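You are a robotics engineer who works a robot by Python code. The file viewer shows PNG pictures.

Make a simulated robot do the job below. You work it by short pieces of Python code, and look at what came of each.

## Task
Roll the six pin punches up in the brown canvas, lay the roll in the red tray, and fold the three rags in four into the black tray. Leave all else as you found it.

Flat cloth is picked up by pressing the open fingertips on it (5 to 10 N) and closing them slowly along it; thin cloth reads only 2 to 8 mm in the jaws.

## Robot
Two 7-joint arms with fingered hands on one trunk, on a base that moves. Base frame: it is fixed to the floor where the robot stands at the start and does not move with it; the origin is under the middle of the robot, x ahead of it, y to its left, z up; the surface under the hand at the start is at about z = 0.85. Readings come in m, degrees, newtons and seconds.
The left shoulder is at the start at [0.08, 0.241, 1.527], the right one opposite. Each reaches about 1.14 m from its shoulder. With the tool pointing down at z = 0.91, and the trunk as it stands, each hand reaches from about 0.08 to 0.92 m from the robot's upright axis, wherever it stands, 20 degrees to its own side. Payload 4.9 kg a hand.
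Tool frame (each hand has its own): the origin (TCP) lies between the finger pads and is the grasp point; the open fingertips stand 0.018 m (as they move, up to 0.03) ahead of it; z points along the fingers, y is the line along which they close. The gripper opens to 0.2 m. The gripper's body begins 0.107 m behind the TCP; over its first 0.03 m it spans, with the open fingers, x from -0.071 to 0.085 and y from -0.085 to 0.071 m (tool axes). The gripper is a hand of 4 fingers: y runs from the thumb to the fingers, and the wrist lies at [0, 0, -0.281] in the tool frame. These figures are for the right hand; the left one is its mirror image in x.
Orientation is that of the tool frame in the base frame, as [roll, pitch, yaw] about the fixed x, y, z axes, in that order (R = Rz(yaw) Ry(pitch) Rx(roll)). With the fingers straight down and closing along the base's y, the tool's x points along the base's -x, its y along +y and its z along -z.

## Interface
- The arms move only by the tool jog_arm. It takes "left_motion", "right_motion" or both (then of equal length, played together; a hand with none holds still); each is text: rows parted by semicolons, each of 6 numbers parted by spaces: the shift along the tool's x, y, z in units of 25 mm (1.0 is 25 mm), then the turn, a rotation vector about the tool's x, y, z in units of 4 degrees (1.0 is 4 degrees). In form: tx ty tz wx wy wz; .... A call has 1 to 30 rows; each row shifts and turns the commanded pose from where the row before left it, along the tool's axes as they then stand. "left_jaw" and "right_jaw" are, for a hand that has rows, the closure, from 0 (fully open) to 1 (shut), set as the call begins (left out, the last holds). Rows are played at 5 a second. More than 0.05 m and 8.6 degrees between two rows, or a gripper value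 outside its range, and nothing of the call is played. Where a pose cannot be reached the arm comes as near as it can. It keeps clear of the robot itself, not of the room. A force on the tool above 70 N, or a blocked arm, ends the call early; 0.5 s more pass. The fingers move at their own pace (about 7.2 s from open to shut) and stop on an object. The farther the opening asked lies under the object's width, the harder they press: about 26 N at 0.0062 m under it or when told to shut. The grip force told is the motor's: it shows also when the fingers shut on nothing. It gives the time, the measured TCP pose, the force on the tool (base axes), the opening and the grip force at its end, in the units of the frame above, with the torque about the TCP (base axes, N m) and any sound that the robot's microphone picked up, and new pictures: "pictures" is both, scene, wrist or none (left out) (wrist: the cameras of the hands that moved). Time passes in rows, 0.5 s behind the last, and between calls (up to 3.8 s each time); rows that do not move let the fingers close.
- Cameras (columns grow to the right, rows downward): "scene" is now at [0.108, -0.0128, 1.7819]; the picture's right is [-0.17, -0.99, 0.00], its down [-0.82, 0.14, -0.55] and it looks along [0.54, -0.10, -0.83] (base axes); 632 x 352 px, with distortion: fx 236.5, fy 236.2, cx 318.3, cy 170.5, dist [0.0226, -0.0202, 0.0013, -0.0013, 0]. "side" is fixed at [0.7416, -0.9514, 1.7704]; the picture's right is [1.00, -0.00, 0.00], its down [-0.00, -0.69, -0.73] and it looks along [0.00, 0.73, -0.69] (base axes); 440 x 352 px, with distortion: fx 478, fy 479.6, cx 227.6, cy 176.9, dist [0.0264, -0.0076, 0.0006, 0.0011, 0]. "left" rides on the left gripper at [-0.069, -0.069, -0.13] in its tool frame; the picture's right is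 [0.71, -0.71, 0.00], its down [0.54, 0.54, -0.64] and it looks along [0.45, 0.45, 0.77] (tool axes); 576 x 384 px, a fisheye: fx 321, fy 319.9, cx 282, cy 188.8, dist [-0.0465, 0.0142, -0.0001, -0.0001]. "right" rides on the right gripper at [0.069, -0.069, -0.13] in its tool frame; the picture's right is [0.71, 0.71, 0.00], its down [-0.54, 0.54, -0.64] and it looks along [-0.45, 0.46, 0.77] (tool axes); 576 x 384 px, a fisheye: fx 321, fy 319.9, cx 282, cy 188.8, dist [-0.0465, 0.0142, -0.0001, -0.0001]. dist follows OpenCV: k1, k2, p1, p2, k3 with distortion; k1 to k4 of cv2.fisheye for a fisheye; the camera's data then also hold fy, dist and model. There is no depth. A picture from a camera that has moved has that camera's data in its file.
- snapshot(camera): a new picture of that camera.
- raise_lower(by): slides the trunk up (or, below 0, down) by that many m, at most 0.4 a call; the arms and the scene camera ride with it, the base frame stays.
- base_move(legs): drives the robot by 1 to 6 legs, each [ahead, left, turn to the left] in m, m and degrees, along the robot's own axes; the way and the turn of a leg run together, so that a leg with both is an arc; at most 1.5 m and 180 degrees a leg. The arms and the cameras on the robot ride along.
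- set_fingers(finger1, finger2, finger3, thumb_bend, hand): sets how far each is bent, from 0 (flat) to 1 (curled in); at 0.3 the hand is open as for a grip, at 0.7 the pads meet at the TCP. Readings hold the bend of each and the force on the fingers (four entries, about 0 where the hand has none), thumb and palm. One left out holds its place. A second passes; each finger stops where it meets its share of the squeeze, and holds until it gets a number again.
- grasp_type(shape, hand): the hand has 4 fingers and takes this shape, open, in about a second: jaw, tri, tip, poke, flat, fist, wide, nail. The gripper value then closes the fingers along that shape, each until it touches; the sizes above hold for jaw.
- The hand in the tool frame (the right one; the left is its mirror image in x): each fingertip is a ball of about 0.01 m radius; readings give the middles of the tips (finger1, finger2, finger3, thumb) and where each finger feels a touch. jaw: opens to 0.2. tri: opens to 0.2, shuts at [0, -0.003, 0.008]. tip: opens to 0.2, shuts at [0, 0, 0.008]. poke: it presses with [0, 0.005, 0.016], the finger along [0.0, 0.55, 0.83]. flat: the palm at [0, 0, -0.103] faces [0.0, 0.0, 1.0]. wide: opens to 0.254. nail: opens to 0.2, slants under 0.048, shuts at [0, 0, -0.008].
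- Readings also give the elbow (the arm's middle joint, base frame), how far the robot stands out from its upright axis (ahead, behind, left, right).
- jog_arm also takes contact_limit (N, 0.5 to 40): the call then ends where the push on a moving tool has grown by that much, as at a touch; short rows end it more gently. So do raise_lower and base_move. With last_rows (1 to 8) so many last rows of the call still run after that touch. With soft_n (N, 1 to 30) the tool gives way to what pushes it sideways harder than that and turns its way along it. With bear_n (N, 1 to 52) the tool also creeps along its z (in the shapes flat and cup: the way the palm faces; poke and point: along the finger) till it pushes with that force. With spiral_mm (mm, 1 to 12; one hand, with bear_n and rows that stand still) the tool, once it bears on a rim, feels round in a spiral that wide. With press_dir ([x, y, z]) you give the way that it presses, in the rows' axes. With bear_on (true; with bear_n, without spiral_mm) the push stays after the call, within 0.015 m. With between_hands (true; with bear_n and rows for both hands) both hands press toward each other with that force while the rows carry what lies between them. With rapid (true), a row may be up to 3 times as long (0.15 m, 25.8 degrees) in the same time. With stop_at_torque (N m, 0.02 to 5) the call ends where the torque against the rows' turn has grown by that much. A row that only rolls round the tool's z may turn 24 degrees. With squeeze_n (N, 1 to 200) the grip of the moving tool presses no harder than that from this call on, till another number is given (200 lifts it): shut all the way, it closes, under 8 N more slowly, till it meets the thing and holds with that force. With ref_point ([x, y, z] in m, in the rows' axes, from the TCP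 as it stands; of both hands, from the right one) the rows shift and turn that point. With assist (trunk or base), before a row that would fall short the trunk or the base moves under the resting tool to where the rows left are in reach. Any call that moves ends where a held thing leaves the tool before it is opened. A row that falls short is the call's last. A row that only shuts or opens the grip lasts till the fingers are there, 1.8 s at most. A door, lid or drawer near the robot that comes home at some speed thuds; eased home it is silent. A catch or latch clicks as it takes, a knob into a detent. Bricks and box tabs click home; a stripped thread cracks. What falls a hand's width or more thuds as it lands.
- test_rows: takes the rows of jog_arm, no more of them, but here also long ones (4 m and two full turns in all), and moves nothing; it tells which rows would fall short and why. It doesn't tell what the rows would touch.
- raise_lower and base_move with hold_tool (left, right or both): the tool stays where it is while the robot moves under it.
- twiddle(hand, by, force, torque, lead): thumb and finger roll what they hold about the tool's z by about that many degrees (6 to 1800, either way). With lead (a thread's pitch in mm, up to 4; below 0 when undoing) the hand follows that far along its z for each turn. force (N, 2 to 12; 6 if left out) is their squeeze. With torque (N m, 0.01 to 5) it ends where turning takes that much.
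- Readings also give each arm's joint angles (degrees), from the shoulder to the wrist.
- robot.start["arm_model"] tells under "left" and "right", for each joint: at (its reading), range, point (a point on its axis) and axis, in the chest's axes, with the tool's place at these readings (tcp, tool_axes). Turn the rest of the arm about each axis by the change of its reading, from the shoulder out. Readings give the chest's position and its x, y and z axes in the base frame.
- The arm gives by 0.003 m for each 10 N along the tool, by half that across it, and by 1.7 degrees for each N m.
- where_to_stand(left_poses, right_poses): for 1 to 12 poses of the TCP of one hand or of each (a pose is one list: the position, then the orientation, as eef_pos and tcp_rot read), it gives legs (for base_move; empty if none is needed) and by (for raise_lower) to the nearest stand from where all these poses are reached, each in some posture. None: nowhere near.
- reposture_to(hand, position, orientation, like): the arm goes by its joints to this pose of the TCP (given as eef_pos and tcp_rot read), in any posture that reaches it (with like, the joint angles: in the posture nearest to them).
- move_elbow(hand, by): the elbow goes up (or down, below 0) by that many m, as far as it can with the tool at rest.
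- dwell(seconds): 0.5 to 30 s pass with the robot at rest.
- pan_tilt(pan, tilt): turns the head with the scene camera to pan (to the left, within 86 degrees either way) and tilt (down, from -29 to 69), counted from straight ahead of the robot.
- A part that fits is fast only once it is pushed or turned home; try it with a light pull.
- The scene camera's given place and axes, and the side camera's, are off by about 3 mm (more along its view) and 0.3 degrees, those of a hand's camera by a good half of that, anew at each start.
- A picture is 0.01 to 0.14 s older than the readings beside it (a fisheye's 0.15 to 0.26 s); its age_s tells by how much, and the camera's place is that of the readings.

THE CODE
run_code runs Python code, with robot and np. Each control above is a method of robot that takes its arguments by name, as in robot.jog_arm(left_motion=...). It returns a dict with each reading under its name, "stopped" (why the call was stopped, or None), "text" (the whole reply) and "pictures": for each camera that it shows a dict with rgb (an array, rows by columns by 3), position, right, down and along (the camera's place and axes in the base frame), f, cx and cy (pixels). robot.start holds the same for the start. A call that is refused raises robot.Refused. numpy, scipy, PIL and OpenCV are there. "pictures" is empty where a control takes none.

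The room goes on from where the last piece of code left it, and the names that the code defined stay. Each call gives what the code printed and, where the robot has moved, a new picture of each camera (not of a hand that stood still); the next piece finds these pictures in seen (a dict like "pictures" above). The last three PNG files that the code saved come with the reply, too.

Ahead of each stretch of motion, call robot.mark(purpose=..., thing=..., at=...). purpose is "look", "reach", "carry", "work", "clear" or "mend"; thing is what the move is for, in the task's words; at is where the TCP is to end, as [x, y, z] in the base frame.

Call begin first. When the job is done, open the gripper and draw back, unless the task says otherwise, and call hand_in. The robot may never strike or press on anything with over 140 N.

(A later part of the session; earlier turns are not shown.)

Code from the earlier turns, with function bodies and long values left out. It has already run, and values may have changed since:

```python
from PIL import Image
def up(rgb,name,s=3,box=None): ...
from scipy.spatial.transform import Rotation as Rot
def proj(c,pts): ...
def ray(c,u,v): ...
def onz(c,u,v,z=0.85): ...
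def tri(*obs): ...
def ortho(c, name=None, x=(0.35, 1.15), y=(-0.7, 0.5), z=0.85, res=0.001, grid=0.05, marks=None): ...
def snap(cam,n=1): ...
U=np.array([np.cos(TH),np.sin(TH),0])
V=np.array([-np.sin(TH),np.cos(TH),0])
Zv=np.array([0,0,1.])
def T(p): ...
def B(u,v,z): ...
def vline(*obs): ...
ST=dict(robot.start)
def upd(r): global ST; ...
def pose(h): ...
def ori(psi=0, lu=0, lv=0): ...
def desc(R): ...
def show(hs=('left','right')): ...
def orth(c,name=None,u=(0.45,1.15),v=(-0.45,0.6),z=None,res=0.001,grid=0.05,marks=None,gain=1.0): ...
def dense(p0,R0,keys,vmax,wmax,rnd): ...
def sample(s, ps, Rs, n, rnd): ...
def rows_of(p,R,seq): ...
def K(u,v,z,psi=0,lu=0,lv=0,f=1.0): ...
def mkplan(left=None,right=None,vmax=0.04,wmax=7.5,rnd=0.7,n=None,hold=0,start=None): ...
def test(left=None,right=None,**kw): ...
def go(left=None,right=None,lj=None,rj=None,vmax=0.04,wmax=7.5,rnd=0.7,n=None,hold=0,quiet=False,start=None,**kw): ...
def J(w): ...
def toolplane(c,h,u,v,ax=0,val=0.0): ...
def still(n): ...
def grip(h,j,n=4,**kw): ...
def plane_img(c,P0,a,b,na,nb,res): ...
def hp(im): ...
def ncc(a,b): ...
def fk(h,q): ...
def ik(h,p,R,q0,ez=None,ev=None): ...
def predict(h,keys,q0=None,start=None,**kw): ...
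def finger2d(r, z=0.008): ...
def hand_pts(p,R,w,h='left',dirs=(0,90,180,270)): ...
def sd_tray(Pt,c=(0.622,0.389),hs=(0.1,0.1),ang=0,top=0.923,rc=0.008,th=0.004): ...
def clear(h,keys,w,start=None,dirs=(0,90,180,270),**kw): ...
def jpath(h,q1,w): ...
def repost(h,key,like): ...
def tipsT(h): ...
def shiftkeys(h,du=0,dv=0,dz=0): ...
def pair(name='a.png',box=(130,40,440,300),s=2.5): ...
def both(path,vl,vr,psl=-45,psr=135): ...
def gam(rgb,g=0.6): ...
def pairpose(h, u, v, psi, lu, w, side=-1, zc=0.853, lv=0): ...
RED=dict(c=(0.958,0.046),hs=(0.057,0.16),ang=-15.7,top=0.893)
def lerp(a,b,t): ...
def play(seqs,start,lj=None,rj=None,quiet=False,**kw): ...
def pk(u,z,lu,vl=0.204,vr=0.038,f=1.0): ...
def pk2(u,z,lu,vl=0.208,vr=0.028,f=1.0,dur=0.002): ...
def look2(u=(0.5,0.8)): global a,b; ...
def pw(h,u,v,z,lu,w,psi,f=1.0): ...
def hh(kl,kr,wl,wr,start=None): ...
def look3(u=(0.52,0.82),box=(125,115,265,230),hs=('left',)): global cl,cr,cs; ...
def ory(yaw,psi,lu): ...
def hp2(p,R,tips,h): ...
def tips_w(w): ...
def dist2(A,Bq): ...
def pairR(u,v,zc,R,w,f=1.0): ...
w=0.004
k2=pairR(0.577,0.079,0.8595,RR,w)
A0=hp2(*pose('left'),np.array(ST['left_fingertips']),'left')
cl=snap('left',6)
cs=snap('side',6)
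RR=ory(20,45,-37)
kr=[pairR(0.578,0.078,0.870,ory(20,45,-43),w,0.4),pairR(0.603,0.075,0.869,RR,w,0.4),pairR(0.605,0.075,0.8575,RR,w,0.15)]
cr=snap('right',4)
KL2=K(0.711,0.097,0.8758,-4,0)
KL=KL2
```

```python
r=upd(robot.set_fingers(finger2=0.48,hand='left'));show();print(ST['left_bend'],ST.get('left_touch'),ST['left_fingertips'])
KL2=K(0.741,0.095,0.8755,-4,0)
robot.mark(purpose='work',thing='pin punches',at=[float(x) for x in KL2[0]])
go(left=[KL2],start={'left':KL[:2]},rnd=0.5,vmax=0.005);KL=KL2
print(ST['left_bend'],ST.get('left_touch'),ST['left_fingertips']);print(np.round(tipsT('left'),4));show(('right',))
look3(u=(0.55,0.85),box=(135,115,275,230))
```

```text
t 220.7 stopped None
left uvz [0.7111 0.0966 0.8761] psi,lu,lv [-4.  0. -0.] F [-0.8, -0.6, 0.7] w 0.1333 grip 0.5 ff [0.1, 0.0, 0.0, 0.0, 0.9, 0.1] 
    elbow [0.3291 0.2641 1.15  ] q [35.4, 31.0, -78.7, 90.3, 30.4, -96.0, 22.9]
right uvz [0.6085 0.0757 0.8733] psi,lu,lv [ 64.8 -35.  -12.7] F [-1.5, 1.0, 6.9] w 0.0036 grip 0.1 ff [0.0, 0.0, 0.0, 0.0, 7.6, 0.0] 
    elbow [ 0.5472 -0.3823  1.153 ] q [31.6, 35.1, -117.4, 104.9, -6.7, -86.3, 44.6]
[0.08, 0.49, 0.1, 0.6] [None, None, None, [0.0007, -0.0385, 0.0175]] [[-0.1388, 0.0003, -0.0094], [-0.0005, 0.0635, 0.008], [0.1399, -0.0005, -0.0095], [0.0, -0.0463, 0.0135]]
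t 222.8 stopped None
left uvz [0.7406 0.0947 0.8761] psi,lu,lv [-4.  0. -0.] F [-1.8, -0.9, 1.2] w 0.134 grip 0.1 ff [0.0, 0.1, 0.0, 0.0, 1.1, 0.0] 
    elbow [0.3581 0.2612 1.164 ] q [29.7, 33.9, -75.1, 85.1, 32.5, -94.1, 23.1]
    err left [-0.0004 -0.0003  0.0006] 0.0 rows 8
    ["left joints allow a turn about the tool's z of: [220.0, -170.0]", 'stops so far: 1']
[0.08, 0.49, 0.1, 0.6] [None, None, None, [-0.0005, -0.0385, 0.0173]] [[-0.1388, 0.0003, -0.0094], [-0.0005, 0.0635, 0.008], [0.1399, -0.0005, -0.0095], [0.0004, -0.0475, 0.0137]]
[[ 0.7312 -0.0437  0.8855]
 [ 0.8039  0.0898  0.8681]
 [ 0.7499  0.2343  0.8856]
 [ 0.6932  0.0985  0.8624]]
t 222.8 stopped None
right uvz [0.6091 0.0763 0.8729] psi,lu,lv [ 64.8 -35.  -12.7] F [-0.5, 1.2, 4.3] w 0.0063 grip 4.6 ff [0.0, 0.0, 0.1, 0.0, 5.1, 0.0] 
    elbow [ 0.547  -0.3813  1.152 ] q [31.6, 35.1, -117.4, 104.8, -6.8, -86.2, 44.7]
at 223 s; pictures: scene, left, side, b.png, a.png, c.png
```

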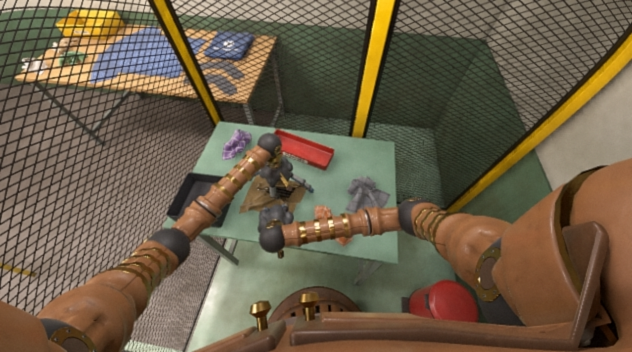

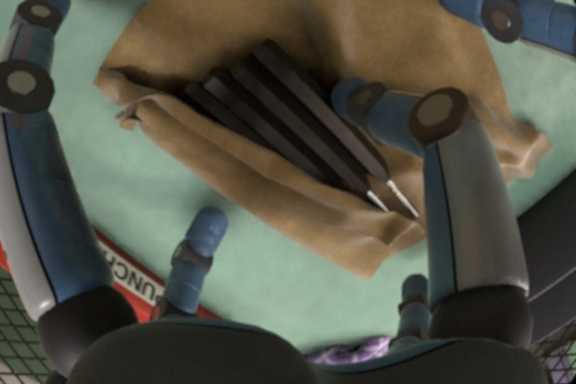

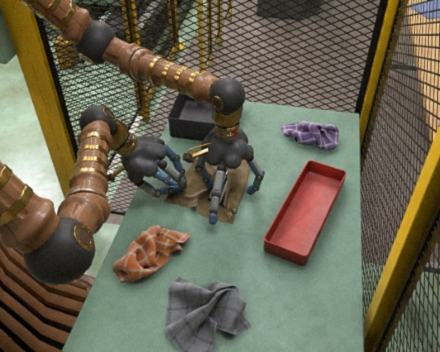

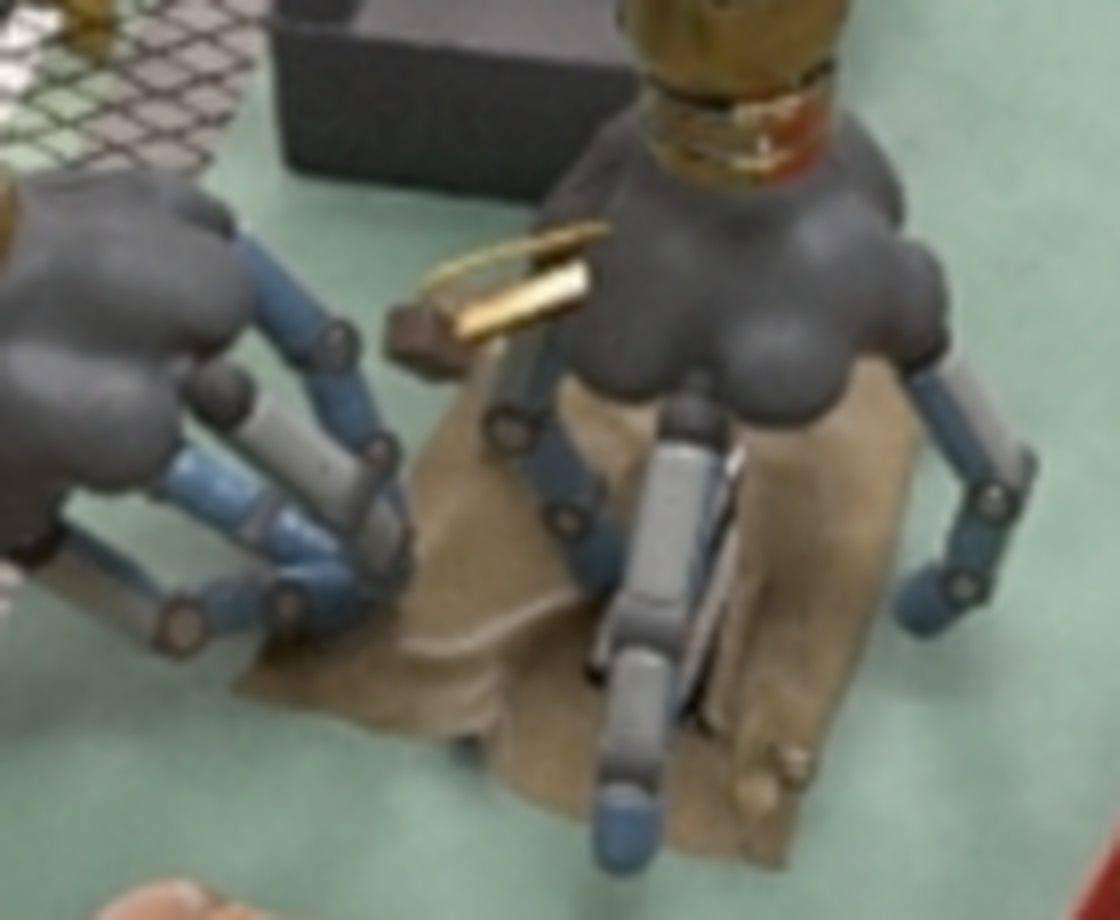

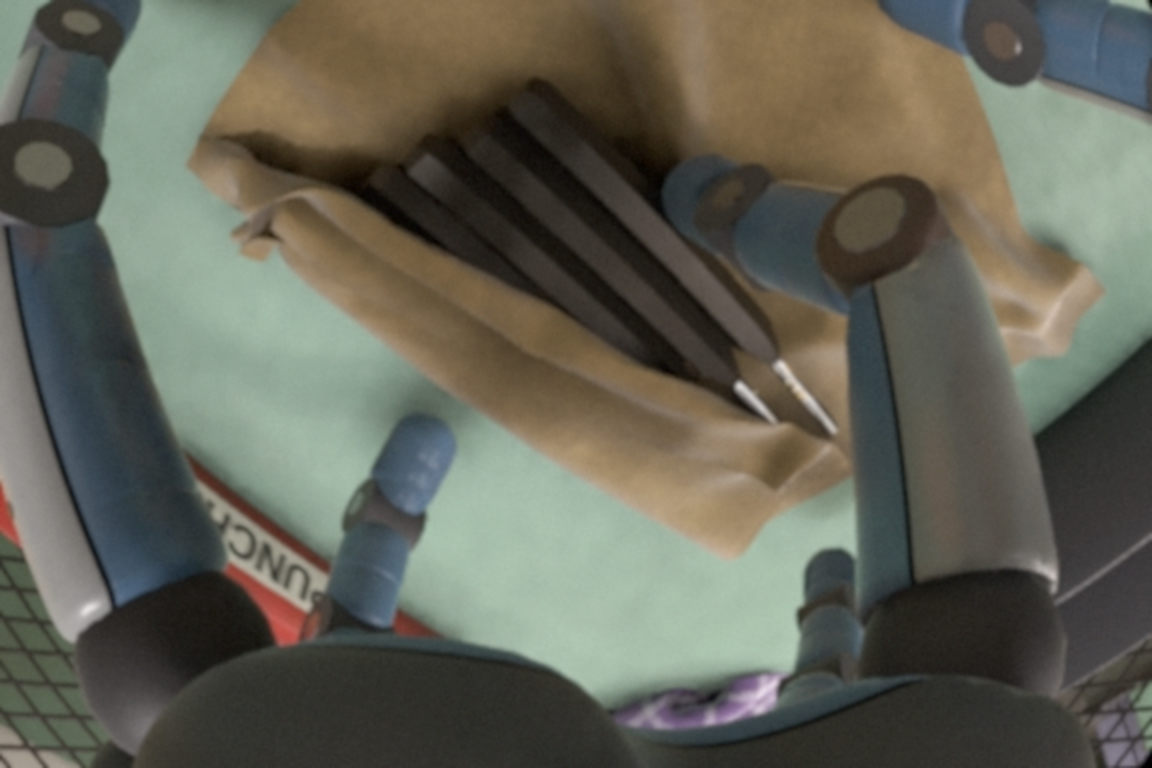

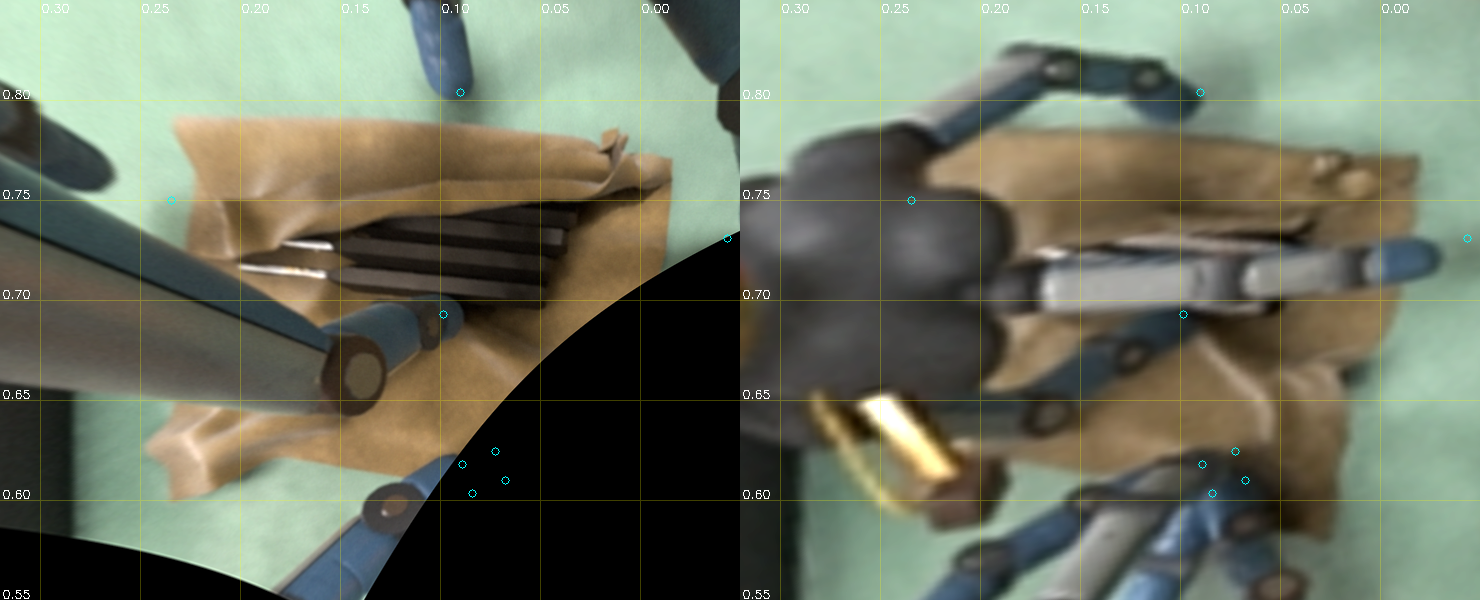

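```python
KL2=K(0.747,0.0945,0.8755,-5,2)
robot.mark(purpose='work',thing='pin punches',at=[float(x) for x in KL2[0]])
go(left=[KL2],start={'left':KL[:2]},rnd=0.3,vmax=0.005,quiet=True);KL=KL2
r=upd(robot.set_fingers(thumb_bend=0.67,finger2=0.50,hand='left'));show()
print(ST['left_bend'],ST.get('left_touch'),ST['left_fingertips']);print(np.round(tipsT('left'),4))
look3(u=(0.55,0.85),box=(135,115,275,230))
```

```text
t 225.2 stopped None
left uvz [0.7465 0.0947 0.877 ] psi,lu,lv [-4.8  2.1  0.3] F [-1.2, -0.5, 2.5] w 0.13 grip 1.8 ff [0.1, 0.1, 0.1, 0.0, 3.6, 0.0] 
    elbow [0.3734 0.261  1.173 ] q [27.1, 35.6, -73.5, 82.0, 35.1, -94.6, 22.0]
right uvz [0.6089 0.0759 0.8721] psi,lu,lv [ 64.8 -35.  -12.7] F [-1.3, 0.2, 1.6] w 0.005 grip 4.9 ff [0.0, 0.0, 0.0, 0.0, 0.0, 0.0] 
    elbow [ 0.5472 -0.3823  1.152 ] q [31.6, 35.1, -117.5, 104.7, -6.8, -86.1, 44.7]
[0.08, 0.49, 0.1, 0.64] [None, None, None, [0.0003, -0.0261, 0.017]] [[-0.1388, 0.0003, -0.0094], [-0.0005, 0.0618, 0.0077], [0.1399, -0.0005, -0.0095], [0.0, -0.0338, 0.0132]]
[[ 0.7355 -0.0436  0.8876]
 [ 0.8077  0.089   0.867 ]
 [ 0.7581  0.2342  0.8853]
 [ 0.7123  0.0975  0.865 ]]
at 225 s; pictures: scene, left, side, b.png, a.png, c.png
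```

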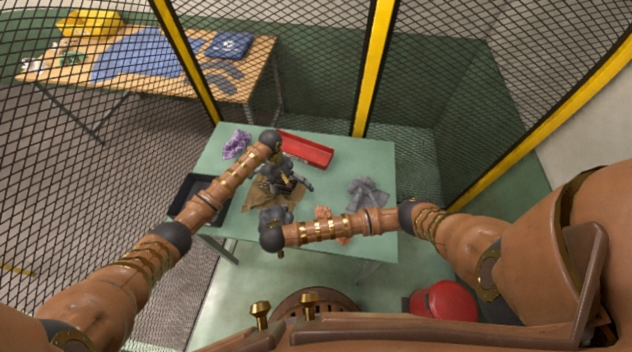

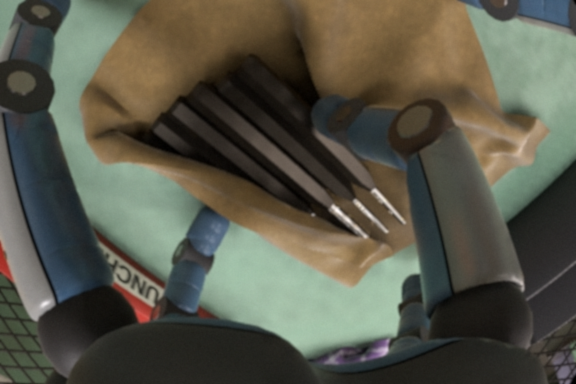

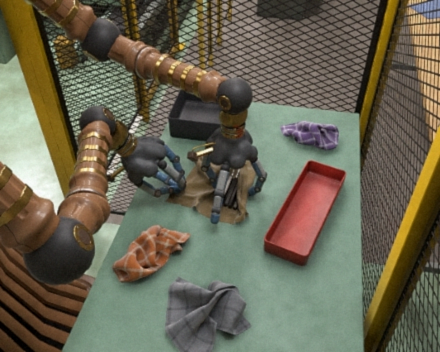

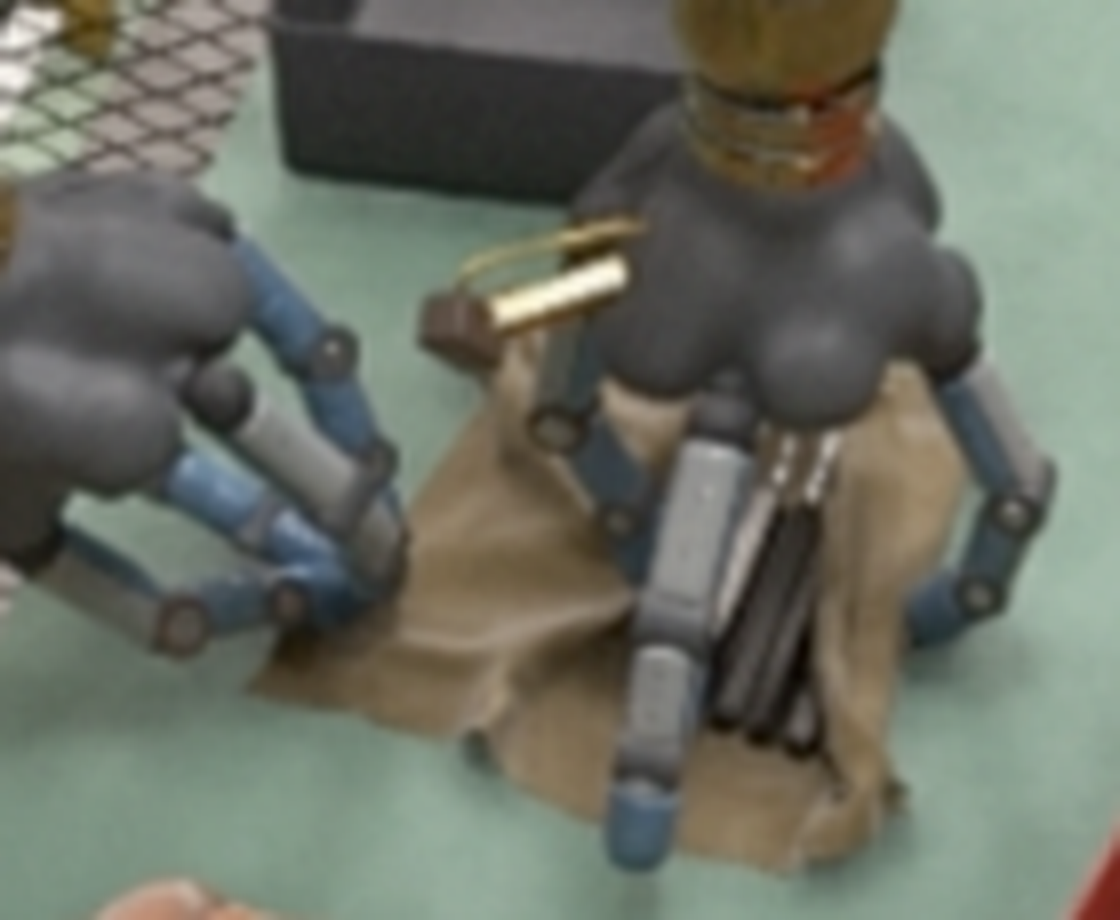

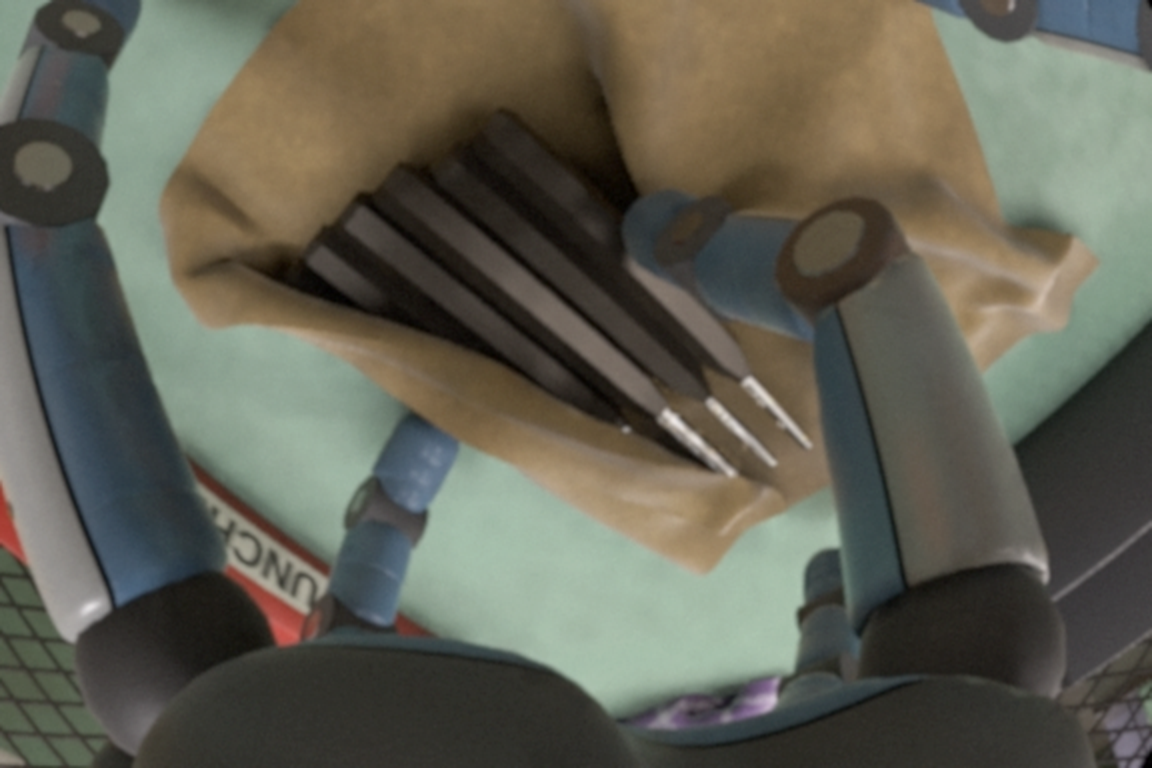

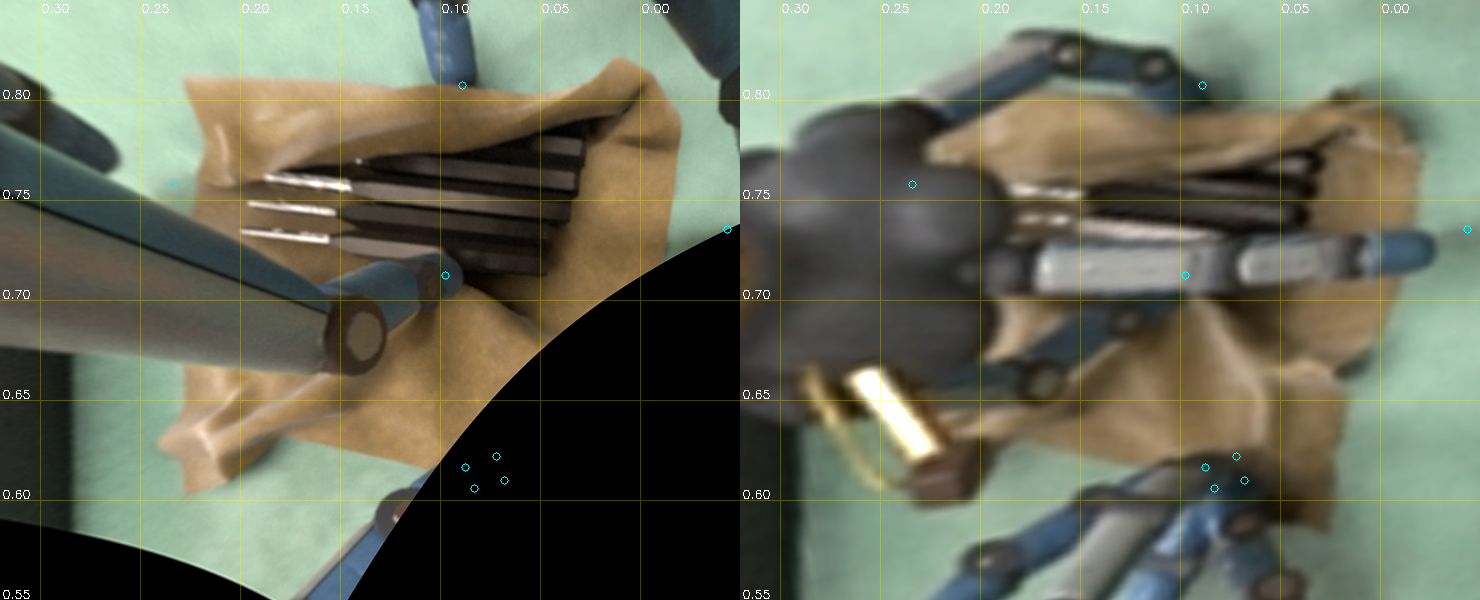

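```python
def rot_about(key,pt,deg,psi=-5,n=1,du=0,dz=0,f=1.0):
    # turn a pose about the horizontal axis through pt that is square to direction psi; deg>0 leans the wrist away from me
    ax=Rot.from_euler('z',psi,degrees=True).apply(V);out=[]
    for i in range(1,n+1):
        Q=Rot.from_rotvec(ax*np.radians(deg*i/n));out.append((pt+Q.apply(key[0]-pt)+Rot.from_euler('z',psi,degrees=True).apply(U)*du*i/n+Zv*dz*i/n,Q*key[1],f))
    return out
r=upd(robot.set_fingers(thumb_bend=0.70,hand='left'));show(('left',));print(ST['left_bend'],ST.get('left_touch'),ST['left_fingertips'])
pt=B(0.8077,0.089,0.866)
ks=rot_about(KL,pt,10,n=2)
robot.mark(purpose='work',thing='pin punches',at=[float(x) for x in ks[-1][0]])
go(left=ks,start={'left':KL[:2]},wmax=1.6,rnd=0.4);KL=ks[-1]
print(ST['left_bend'],ST.get('left_touch'),ST['left_fingertips']);print(np.round(tipsT('left'),4))
look3(u=(0.55,0.85),box=(135,115,275,230))
```

```text
t 226.5 stopped None
left uvz [0.7473 0.0941 0.8793] psi,lu,lv [-4.8  2.1  0.3] F [-1.3, 0.2, 7.9] w 0.1297 grip 5.6 ff [0.0, 0.9, 0.1, 0.0, 10.4, 0.1] 
    elbow [0.3745 0.2602 1.174 ] q [26.9, 35.8, -73.3, 82.1, 35.2, -94.8, 22.2]
[0.08, 0.5, 0.1, 0.7] [None, [-0.0002, 0.0547, 0.0144], None, [-0.0001, -0.0258, 0.019]] [[-0.1388, 0.0003, -0.0094], [-0.0001, 0.0597, 0.0079], [0.1399, -0.0005, -0.0095], [-0.0005, -0.0305, 0.0152]]
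t 228.3 stopped stopped in row 5 (left hand): the held thing left the tool; the commanded pose is now the measured one
left uvz [0.7489 0.0941 0.8839] psi,lu,lv [-5.   7.7 -0.5] F [0.2, -1.0, 3.3] w 0.1274 grip 1.4 ff [0.0, 0.1, 0.0, 0.1, 2.9, 0.1] 
    elbow [0.4019 0.255  1.189 ] q [22.0, 38.8, -70.9, 76.7, 39.2, -98.2, 22.0]
    err left [-0.0006 -0.0001 -0.002 ] 4.29 rows 8
    ["left joints allow a turn about the tool's z of: [210.0, -170.0]", 'stops so far: 1', 'stopped in row 5 (left hand): the held thing left the tool; the commanded pose is now the measured one']
[0.08, 0.49, 0.1, 0.7] [None, None, None, [-0.0046, -0.023, 0.0232]] [[-0.1388, 0.0003, -0.0094], [-0.0005, 0.0619, 0.0097], [0.1399, -0.0005, -0.0095], [0.0001, -0.0206, 0.0134]]
[[ 0.7384 -0.0442  0.8937]
 [ 0.8087  0.0883  0.866 ]
 [ 0.7619  0.2335  0.8929]
 [ 0.7268  0.0961  0.8734]]
at 229 s; pictures: scene, right, left, side, b.png, a.png, c.png
```

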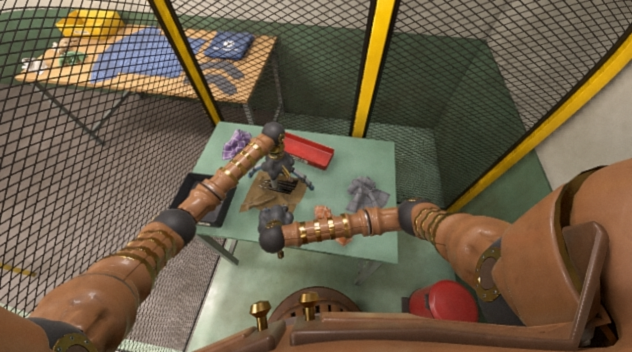

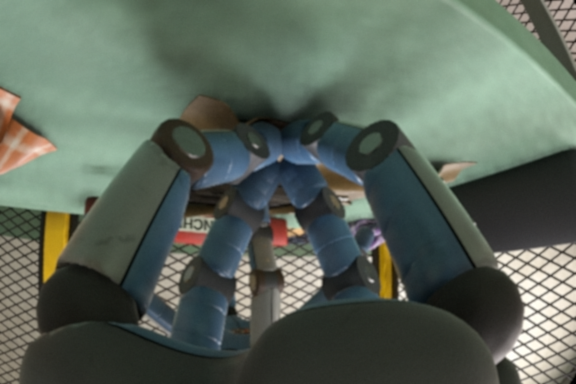

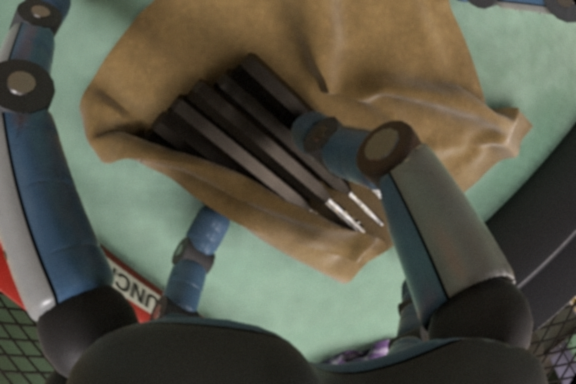

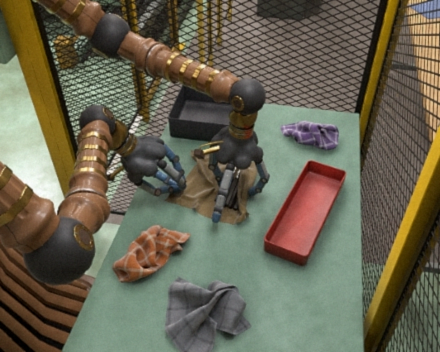

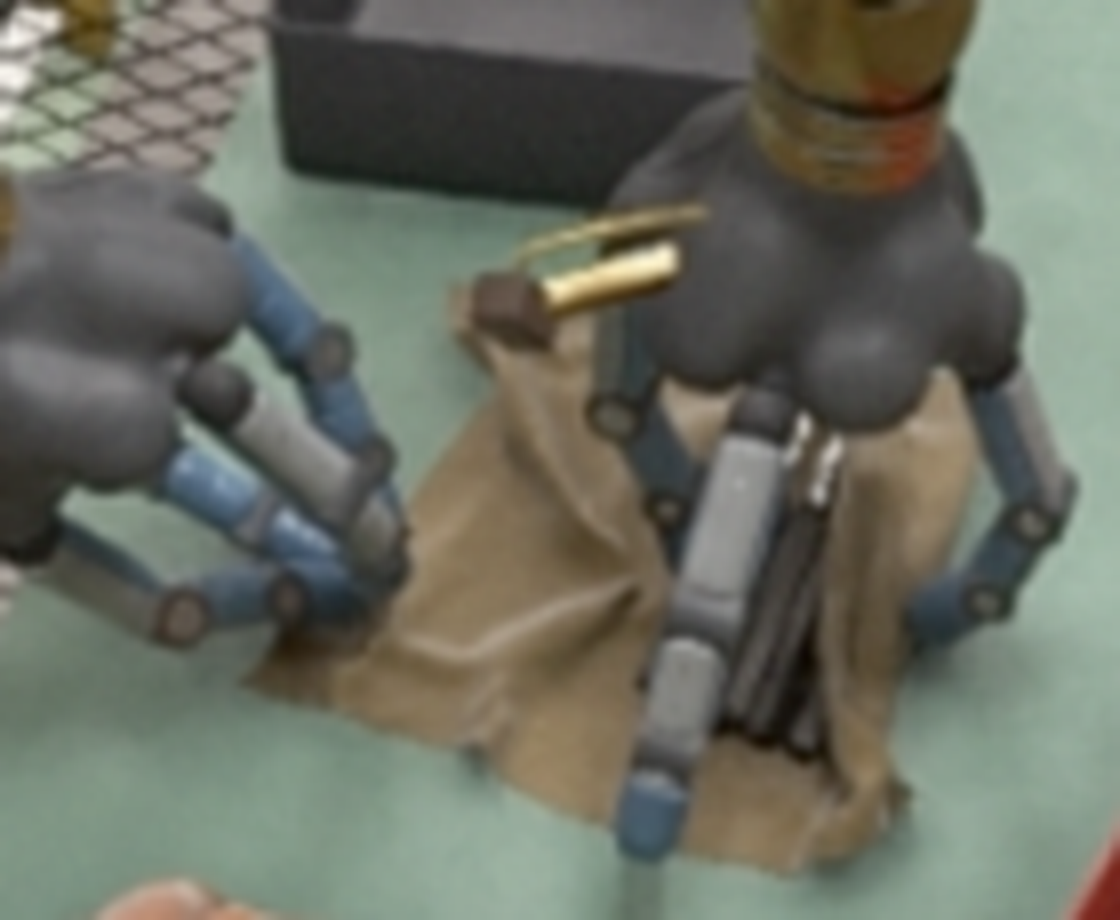

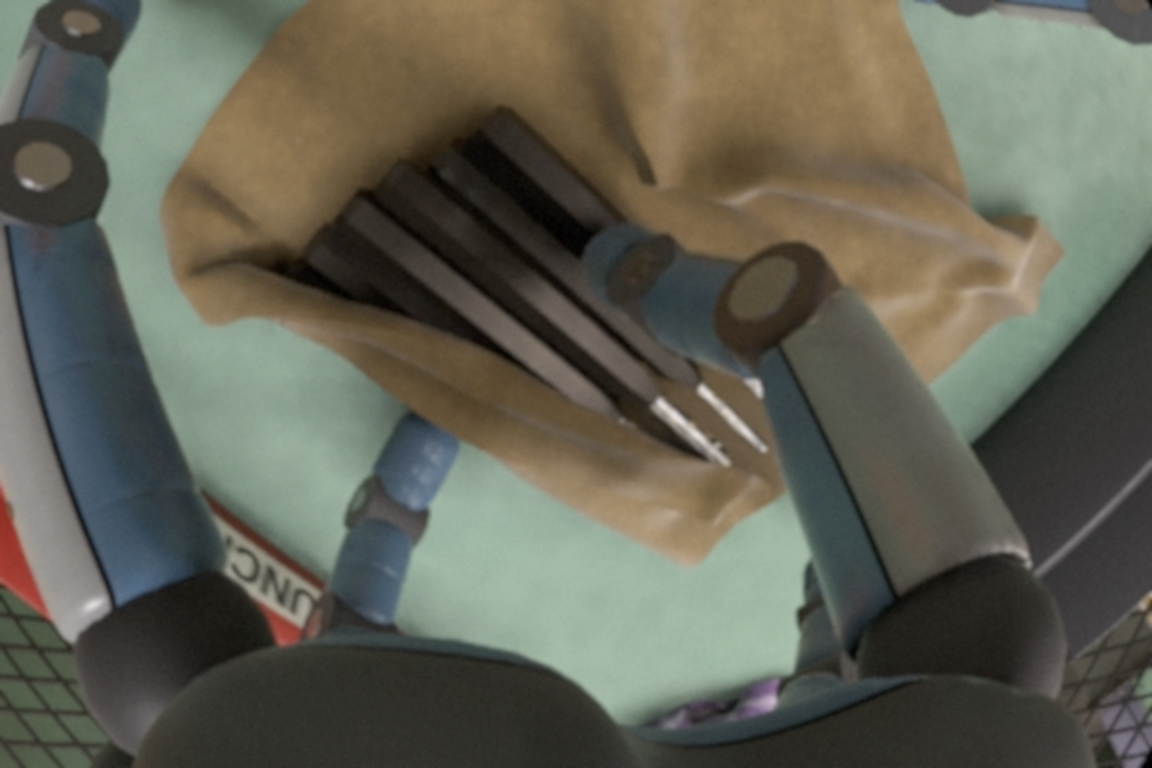

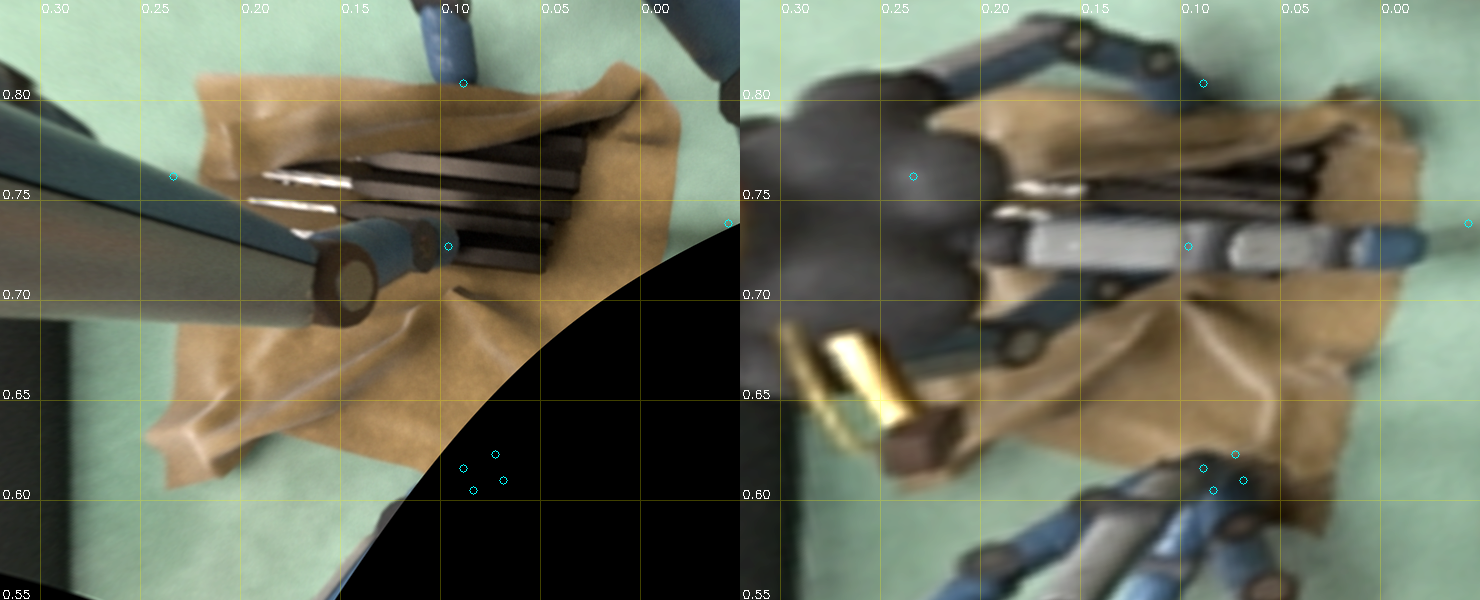

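```python
show();print(ST['right_fingertips'],ST['right_touch'],ST['right_bend']);print(np.round(tipsT('right'),4))
cr=snap('right',6);up(gam(cr['rgb'],0.6),'a.png',6,(170,80,400,220))
cs=snap('side',8);up(gam(cs['rgb'],0.6),'b.png',14,(150,160,220,225))
sc=snap('scene',6);up(gam(sc['rgb'],0.7),'c.png',8,(220,140,340,250))
```

```text
t 228.3 stopped stopped in row 5 (left hand): the held thing left the tool; the commanded pose is now the measured one
left uvz [0.7489 0.0941 0.8839] psi,lu,lv [-5.   7.7 -0.5] F [0.2, -1.0, 3.3] w 0.1274 grip 1.4 ff [0.0, 0.1, 0.0, 0.1, 2.9, 0.1] 
    elbow [0.4019 0.255  1.189 ] q [22.0, 38.8, -70.9, 76.7, 39.2, -98.2, 22.0]
right uvz [0.6081 0.076  0.8737] psi,lu,lv [ 64.8 -35.  -12.7] F [-1.1, 0.1, -1.0] w 0.0017 grip 0.1 ff [0.0, 0.0, 0.0, 0.0, 0.0, 0.0] 
    elbow [ 0.547  -0.3813  1.152 ] q [31.6, 35.1, -117.5, 105.0, -6.8, -86.4, 44.7]
[[0.0114, 0.0004, 0.0094], [0.0011, 0.0121, 0.0093], [-0.0125, 0.0008, 0.0088], [-0.0004, -0.0104, 0.0083]] [None, None, None, [0.0047, -0.0115, 0.0161]] [0.69, 0.68, 0.68, 0.69]
[[0.6048 0.0836 0.8615]
 [0.6161 0.0887 0.871 ]
 [0.623  0.0725 0.8724]
 [0.6101 0.0686 0.8628]]
at 229 s; pictures: a.png, b.png, c.png
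```

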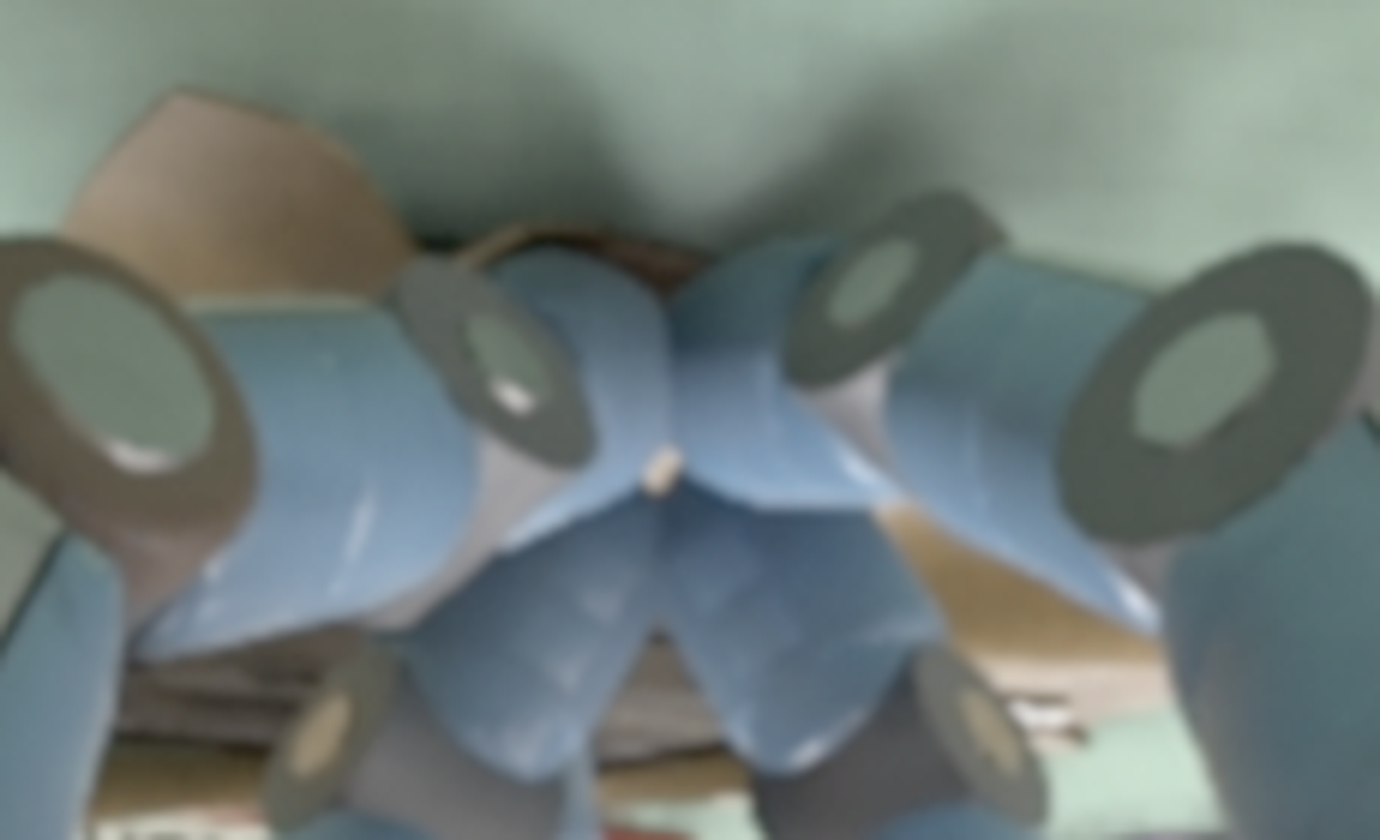

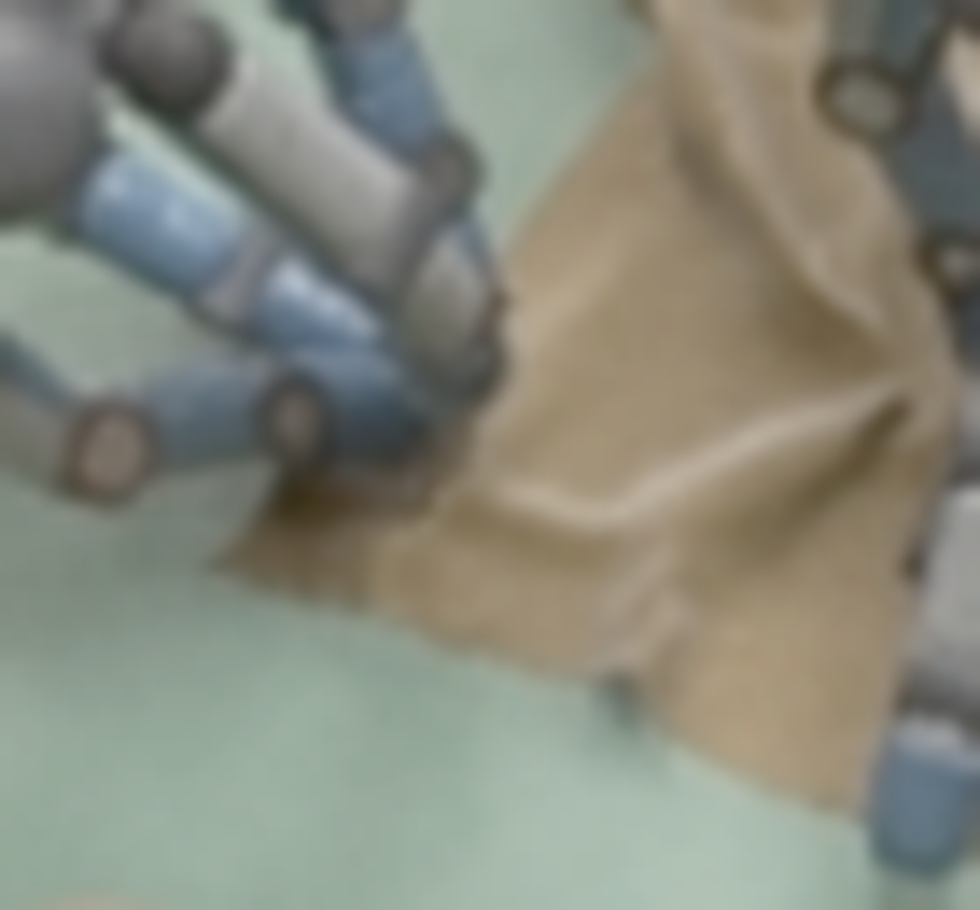

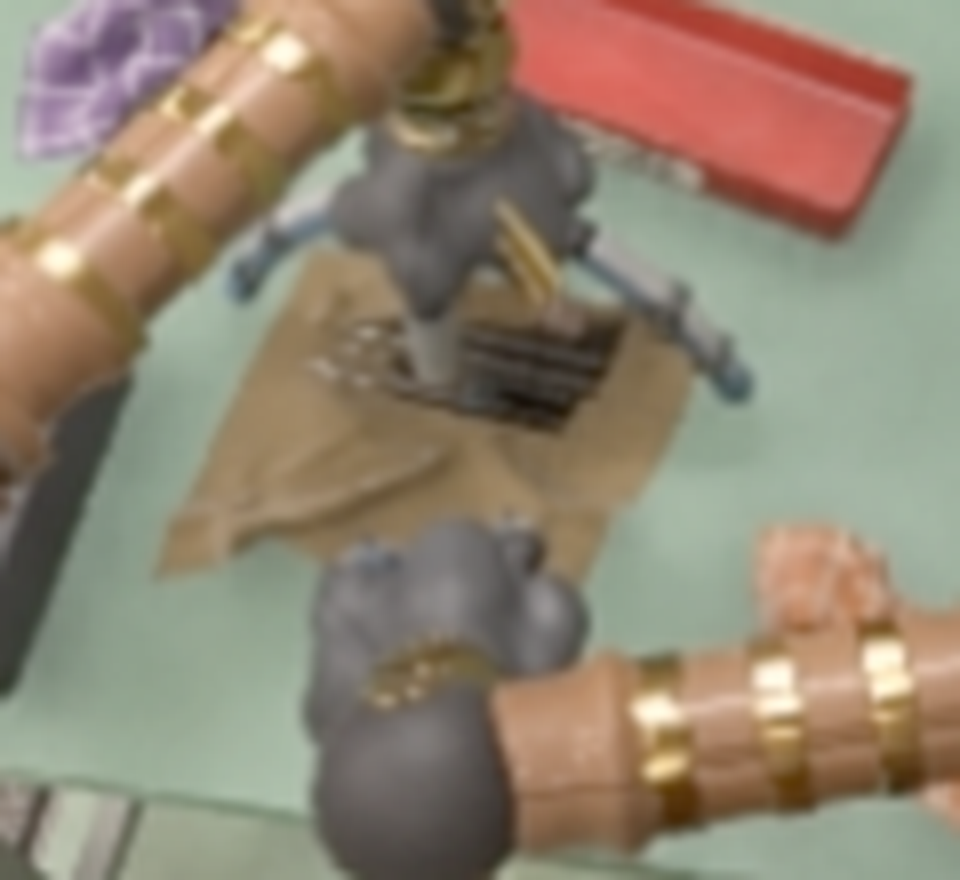

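```python
def stopkey(u,v,yaw,lu,psi,w,zlow=0.8615,f=1.0):
    # shut hand as a stop: the tip nearest to me stands at u, tips centred on v, lowest tip centre at zlow
    R=ory(yaw,psi,lu);t=R.apply(tips_w(w));tu=t@U;tv=t@V
    return (B(u-tu.min(),v-tv[np.argsort(tu)[:2]].mean(),zlow-t[:,2].min()),R,f)
def pinchkey(u,v,z,R,f=1.0): return (B(u,v,z)-R.apply([0,0,0.008]),R,f)
for yaw,lu,psi in [(0,35,45),(20,40,45),(45,40,45),(30,45,45),(30,40,-45),(45,45,-45)]:
    kL=stopkey(0.737,0.095,yaw,lu,psi,0.004);AL=hp2(kL[0],kL[1],tips_w(0.004),'left')
    out=[]
    for (u,z) in [(0.70,0.985),(0.737,0.973),(0.76,0.955)]:
        kR=pinchkey(u,0.095,z,ory(20,45,-35));out.append(round(1000*dist2(AL,hp2(kR[0],kR[1],tips_w(0.002),'right'))))
    print(yaw,lu,psi,'hand-hand',out,'tray',round(1000*(sd_tray(AL[0],**RED)-AL[1]).min()),'low',np.round((AL[0][:,2]-AL[1]).min(),4),'tips',np.round([T(kL[0]+x) for x in kL[1].apply(tips_w(0.004))],3).tolist())
    predict('left',[K(0.77,0.10,0.93,0,15),kL])
```

```text
0 35 45 hand-hand [45, 8, -18] tray 56 low 0.851 tips [[0.737, 0.104, 0.871], [0.751, 0.104, 0.862], [0.751, 0.086, 0.862], [0.737, 0.086, 0.871]]
left pred elbow v range 0.0964 0.2513 end [0.5443 0.0964 1.3088] q [-13.  57. -54.  11.  52. -99.  50.] maxerr 0.0015
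20 40 45 hand-hand [46, 22, 0] tray 47 low 0.851 tips [[0.737, 0.103, 0.872], [0.749, 0.107, 0.862], [0.755, 0.092, 0.862], [0.743, 0.087, 0.872]]
left pred elbow v range 0.1196 0.2514 end [0.5419 0.1297 1.3069] q [ -9.  57. -46.  11.  54. -99.  63.] maxerr 0.008
45 40 45 hand-hand [30, 11, -4] tray 64 low 0.851 tips [[0.737, 0.09, 0.872], [0.746, 0.1, 0.862], [0.758, 0.088, 0.862], [0.749, 0.078, 0.872]]
left pred elbow v range 0.1843 0.2514 end [0.5054 0.1873 1.2657] q [   1.   50.  -42.   24.   60. -100.   86.] maxerr 0.0
30 45 45 hand-hand [47, 27, 3] tray 42 low 0.851 tips [[0.737, 0.102, 0.874], [0.747, 0.108, 0.862], [0.756, 0.094, 0.862], [0.746, 0.088, 0.874]]
left pred elbow v range 0.1287 0.2513 end [0.5376 0.1493 1.3031] q [  -6.   56.  -42.   11.   56. -100.   69.] maxerr 0.0129
30 40 -45 hand-hand [27, 7, -2] tray 53 low 0.851 tips [[0.748, 0.109, 0.862], [0.757, 0.094, 0.862], [0.746, 0.088, 0.872], [0.737, 0.102, 0.872]]
left pred elbow v range 0.1439 0.2515 end [0.5388 0.1455 1.3043] q [ -6.  57. -53.  11.  66. -98. -20.] maxerr 0.0051
45 45 -45 hand-hand [36, 11, 0] tray 56 low 0.851 tips [[0.746, 0.099, 0.862], [0.758, 0.087, 0.862], [0.749, 0.079, 0.874], [0.737, 0.091, 0.874]]
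left pred elbow v range 0.164 0.2514 end [0.5305 0.1671 1.2961] q [ -3.  55. -47.  11.  69. -97. -10.] maxerr 0.0052
at 229 s; pictures: none, as the robot has not moved
```

```python
TL=np.array([[-0.139,0,-0.0095],[0,0.062,0.008],[0.14,0,-0.0095],[0,-0.011,0.008]])
def fingerkey(u,v,z,R,t,f=1.0): return (B(u,v,z)-R.apply(t),R,f)
RL=ory(45,-90,-10)
print(desc(RL) if 'desc' in globals() else '')
kS=fingerkey(0.738,0.095,0.862,RL,TL[0]);kH=fingerkey(0.76,0.10,0.915,RL,TL[0])
print(np.round([T(kS[0]+x) for x in RL.apply(TL)],3), np.round(T(kS[0]),3))
AS=hp2(kS[0],kS[1],TL,'left');AH=hp2(kH[0],kH[1],TL,'left')
print('red',(sd_tray(AS[0],**RED)-AS[1]).min(),'black',(sd_tray(AS[0])-AS[1]).min())
for lu in (-15,-25,-35):
    print(lu,[round(1000*dist2(AS,hp2(*pinchkey(u,0.095,z,ory(20,45,lu))[:2],tips_w(0.002),'right'))) for (u,z) in [(0.70,0.985),(0.737,0.973),(0.76,0.955)]])
kP=K(0.642,0.095,0.869,45,0)
print('pinch vs hover',dist2(AH,hp2(kP[0],kP[1],tips_w(0.04),'right')))
p,R=pose('left');kl=[(p+B(0.004,0,0.03),R,0.6),kH]
kr=[pairR(0.603,0.078,0.885,ory(16,45,-30),0.02,0.6),K(0.640,0.095,0.893,45,0)]
pl=mkplan(kl,kr)
print([round(1000*dist2(hp2(*a,TL,'left'),hp2(*b,tips_w(0.04),'right'))) for a,b in zip(pl['left'][1],pl['right'][1])])
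test(left=kl,right=kr);predict('left',kl+[kS]);predict('right',kr)
```

```text
[-45.   -7.1  -7.1]
[[0.738 0.095 0.862]
 [0.881 0.15  0.869]
 [0.932 0.289 0.91 ]
 [0.829 0.202 0.869]] [0.836 0.193 0.877]
red 0.016743915227961082 black 0.08038332469796854
-15 [23, 7, -19]
-25 [28, 13, -10]
-35 [33, 19, -2]
pinch vs hover 0.05105983494306485
[57, 63, 67, 61, 58, 46, 39, 40, 43]
9 rows: every row is in reach
left fingertips at the last pose, as now bent (base frame): [[0.765, -0.038, 0.914], [0.915, -0.008, 0.921], [0.99, 0.118, 0.962], [0.87, 0.059, 0.916]]
right fingertips at the last pose, as now bent (base frame): [[0.64, -0.011, 0.883], [0.657, -0.014, 0.882], [0.654, -0.031, 0.883], [0.638, -0.027, 0.884]]
left pred elbow v range 0.2548 0.3049 end [0.419  0.3001 1.2295] q [ 26.  47. -80.  70.  37. -80. -19.] maxerr 0.0
right pred elbow v range -0.3791 -0.3128 end [ 0.5636 -0.3128  1.1676] q [ 16.  35. -79.  89.  35. -96.  38.] maxerr 0.0
at 229 s; pictures: scene, side
```

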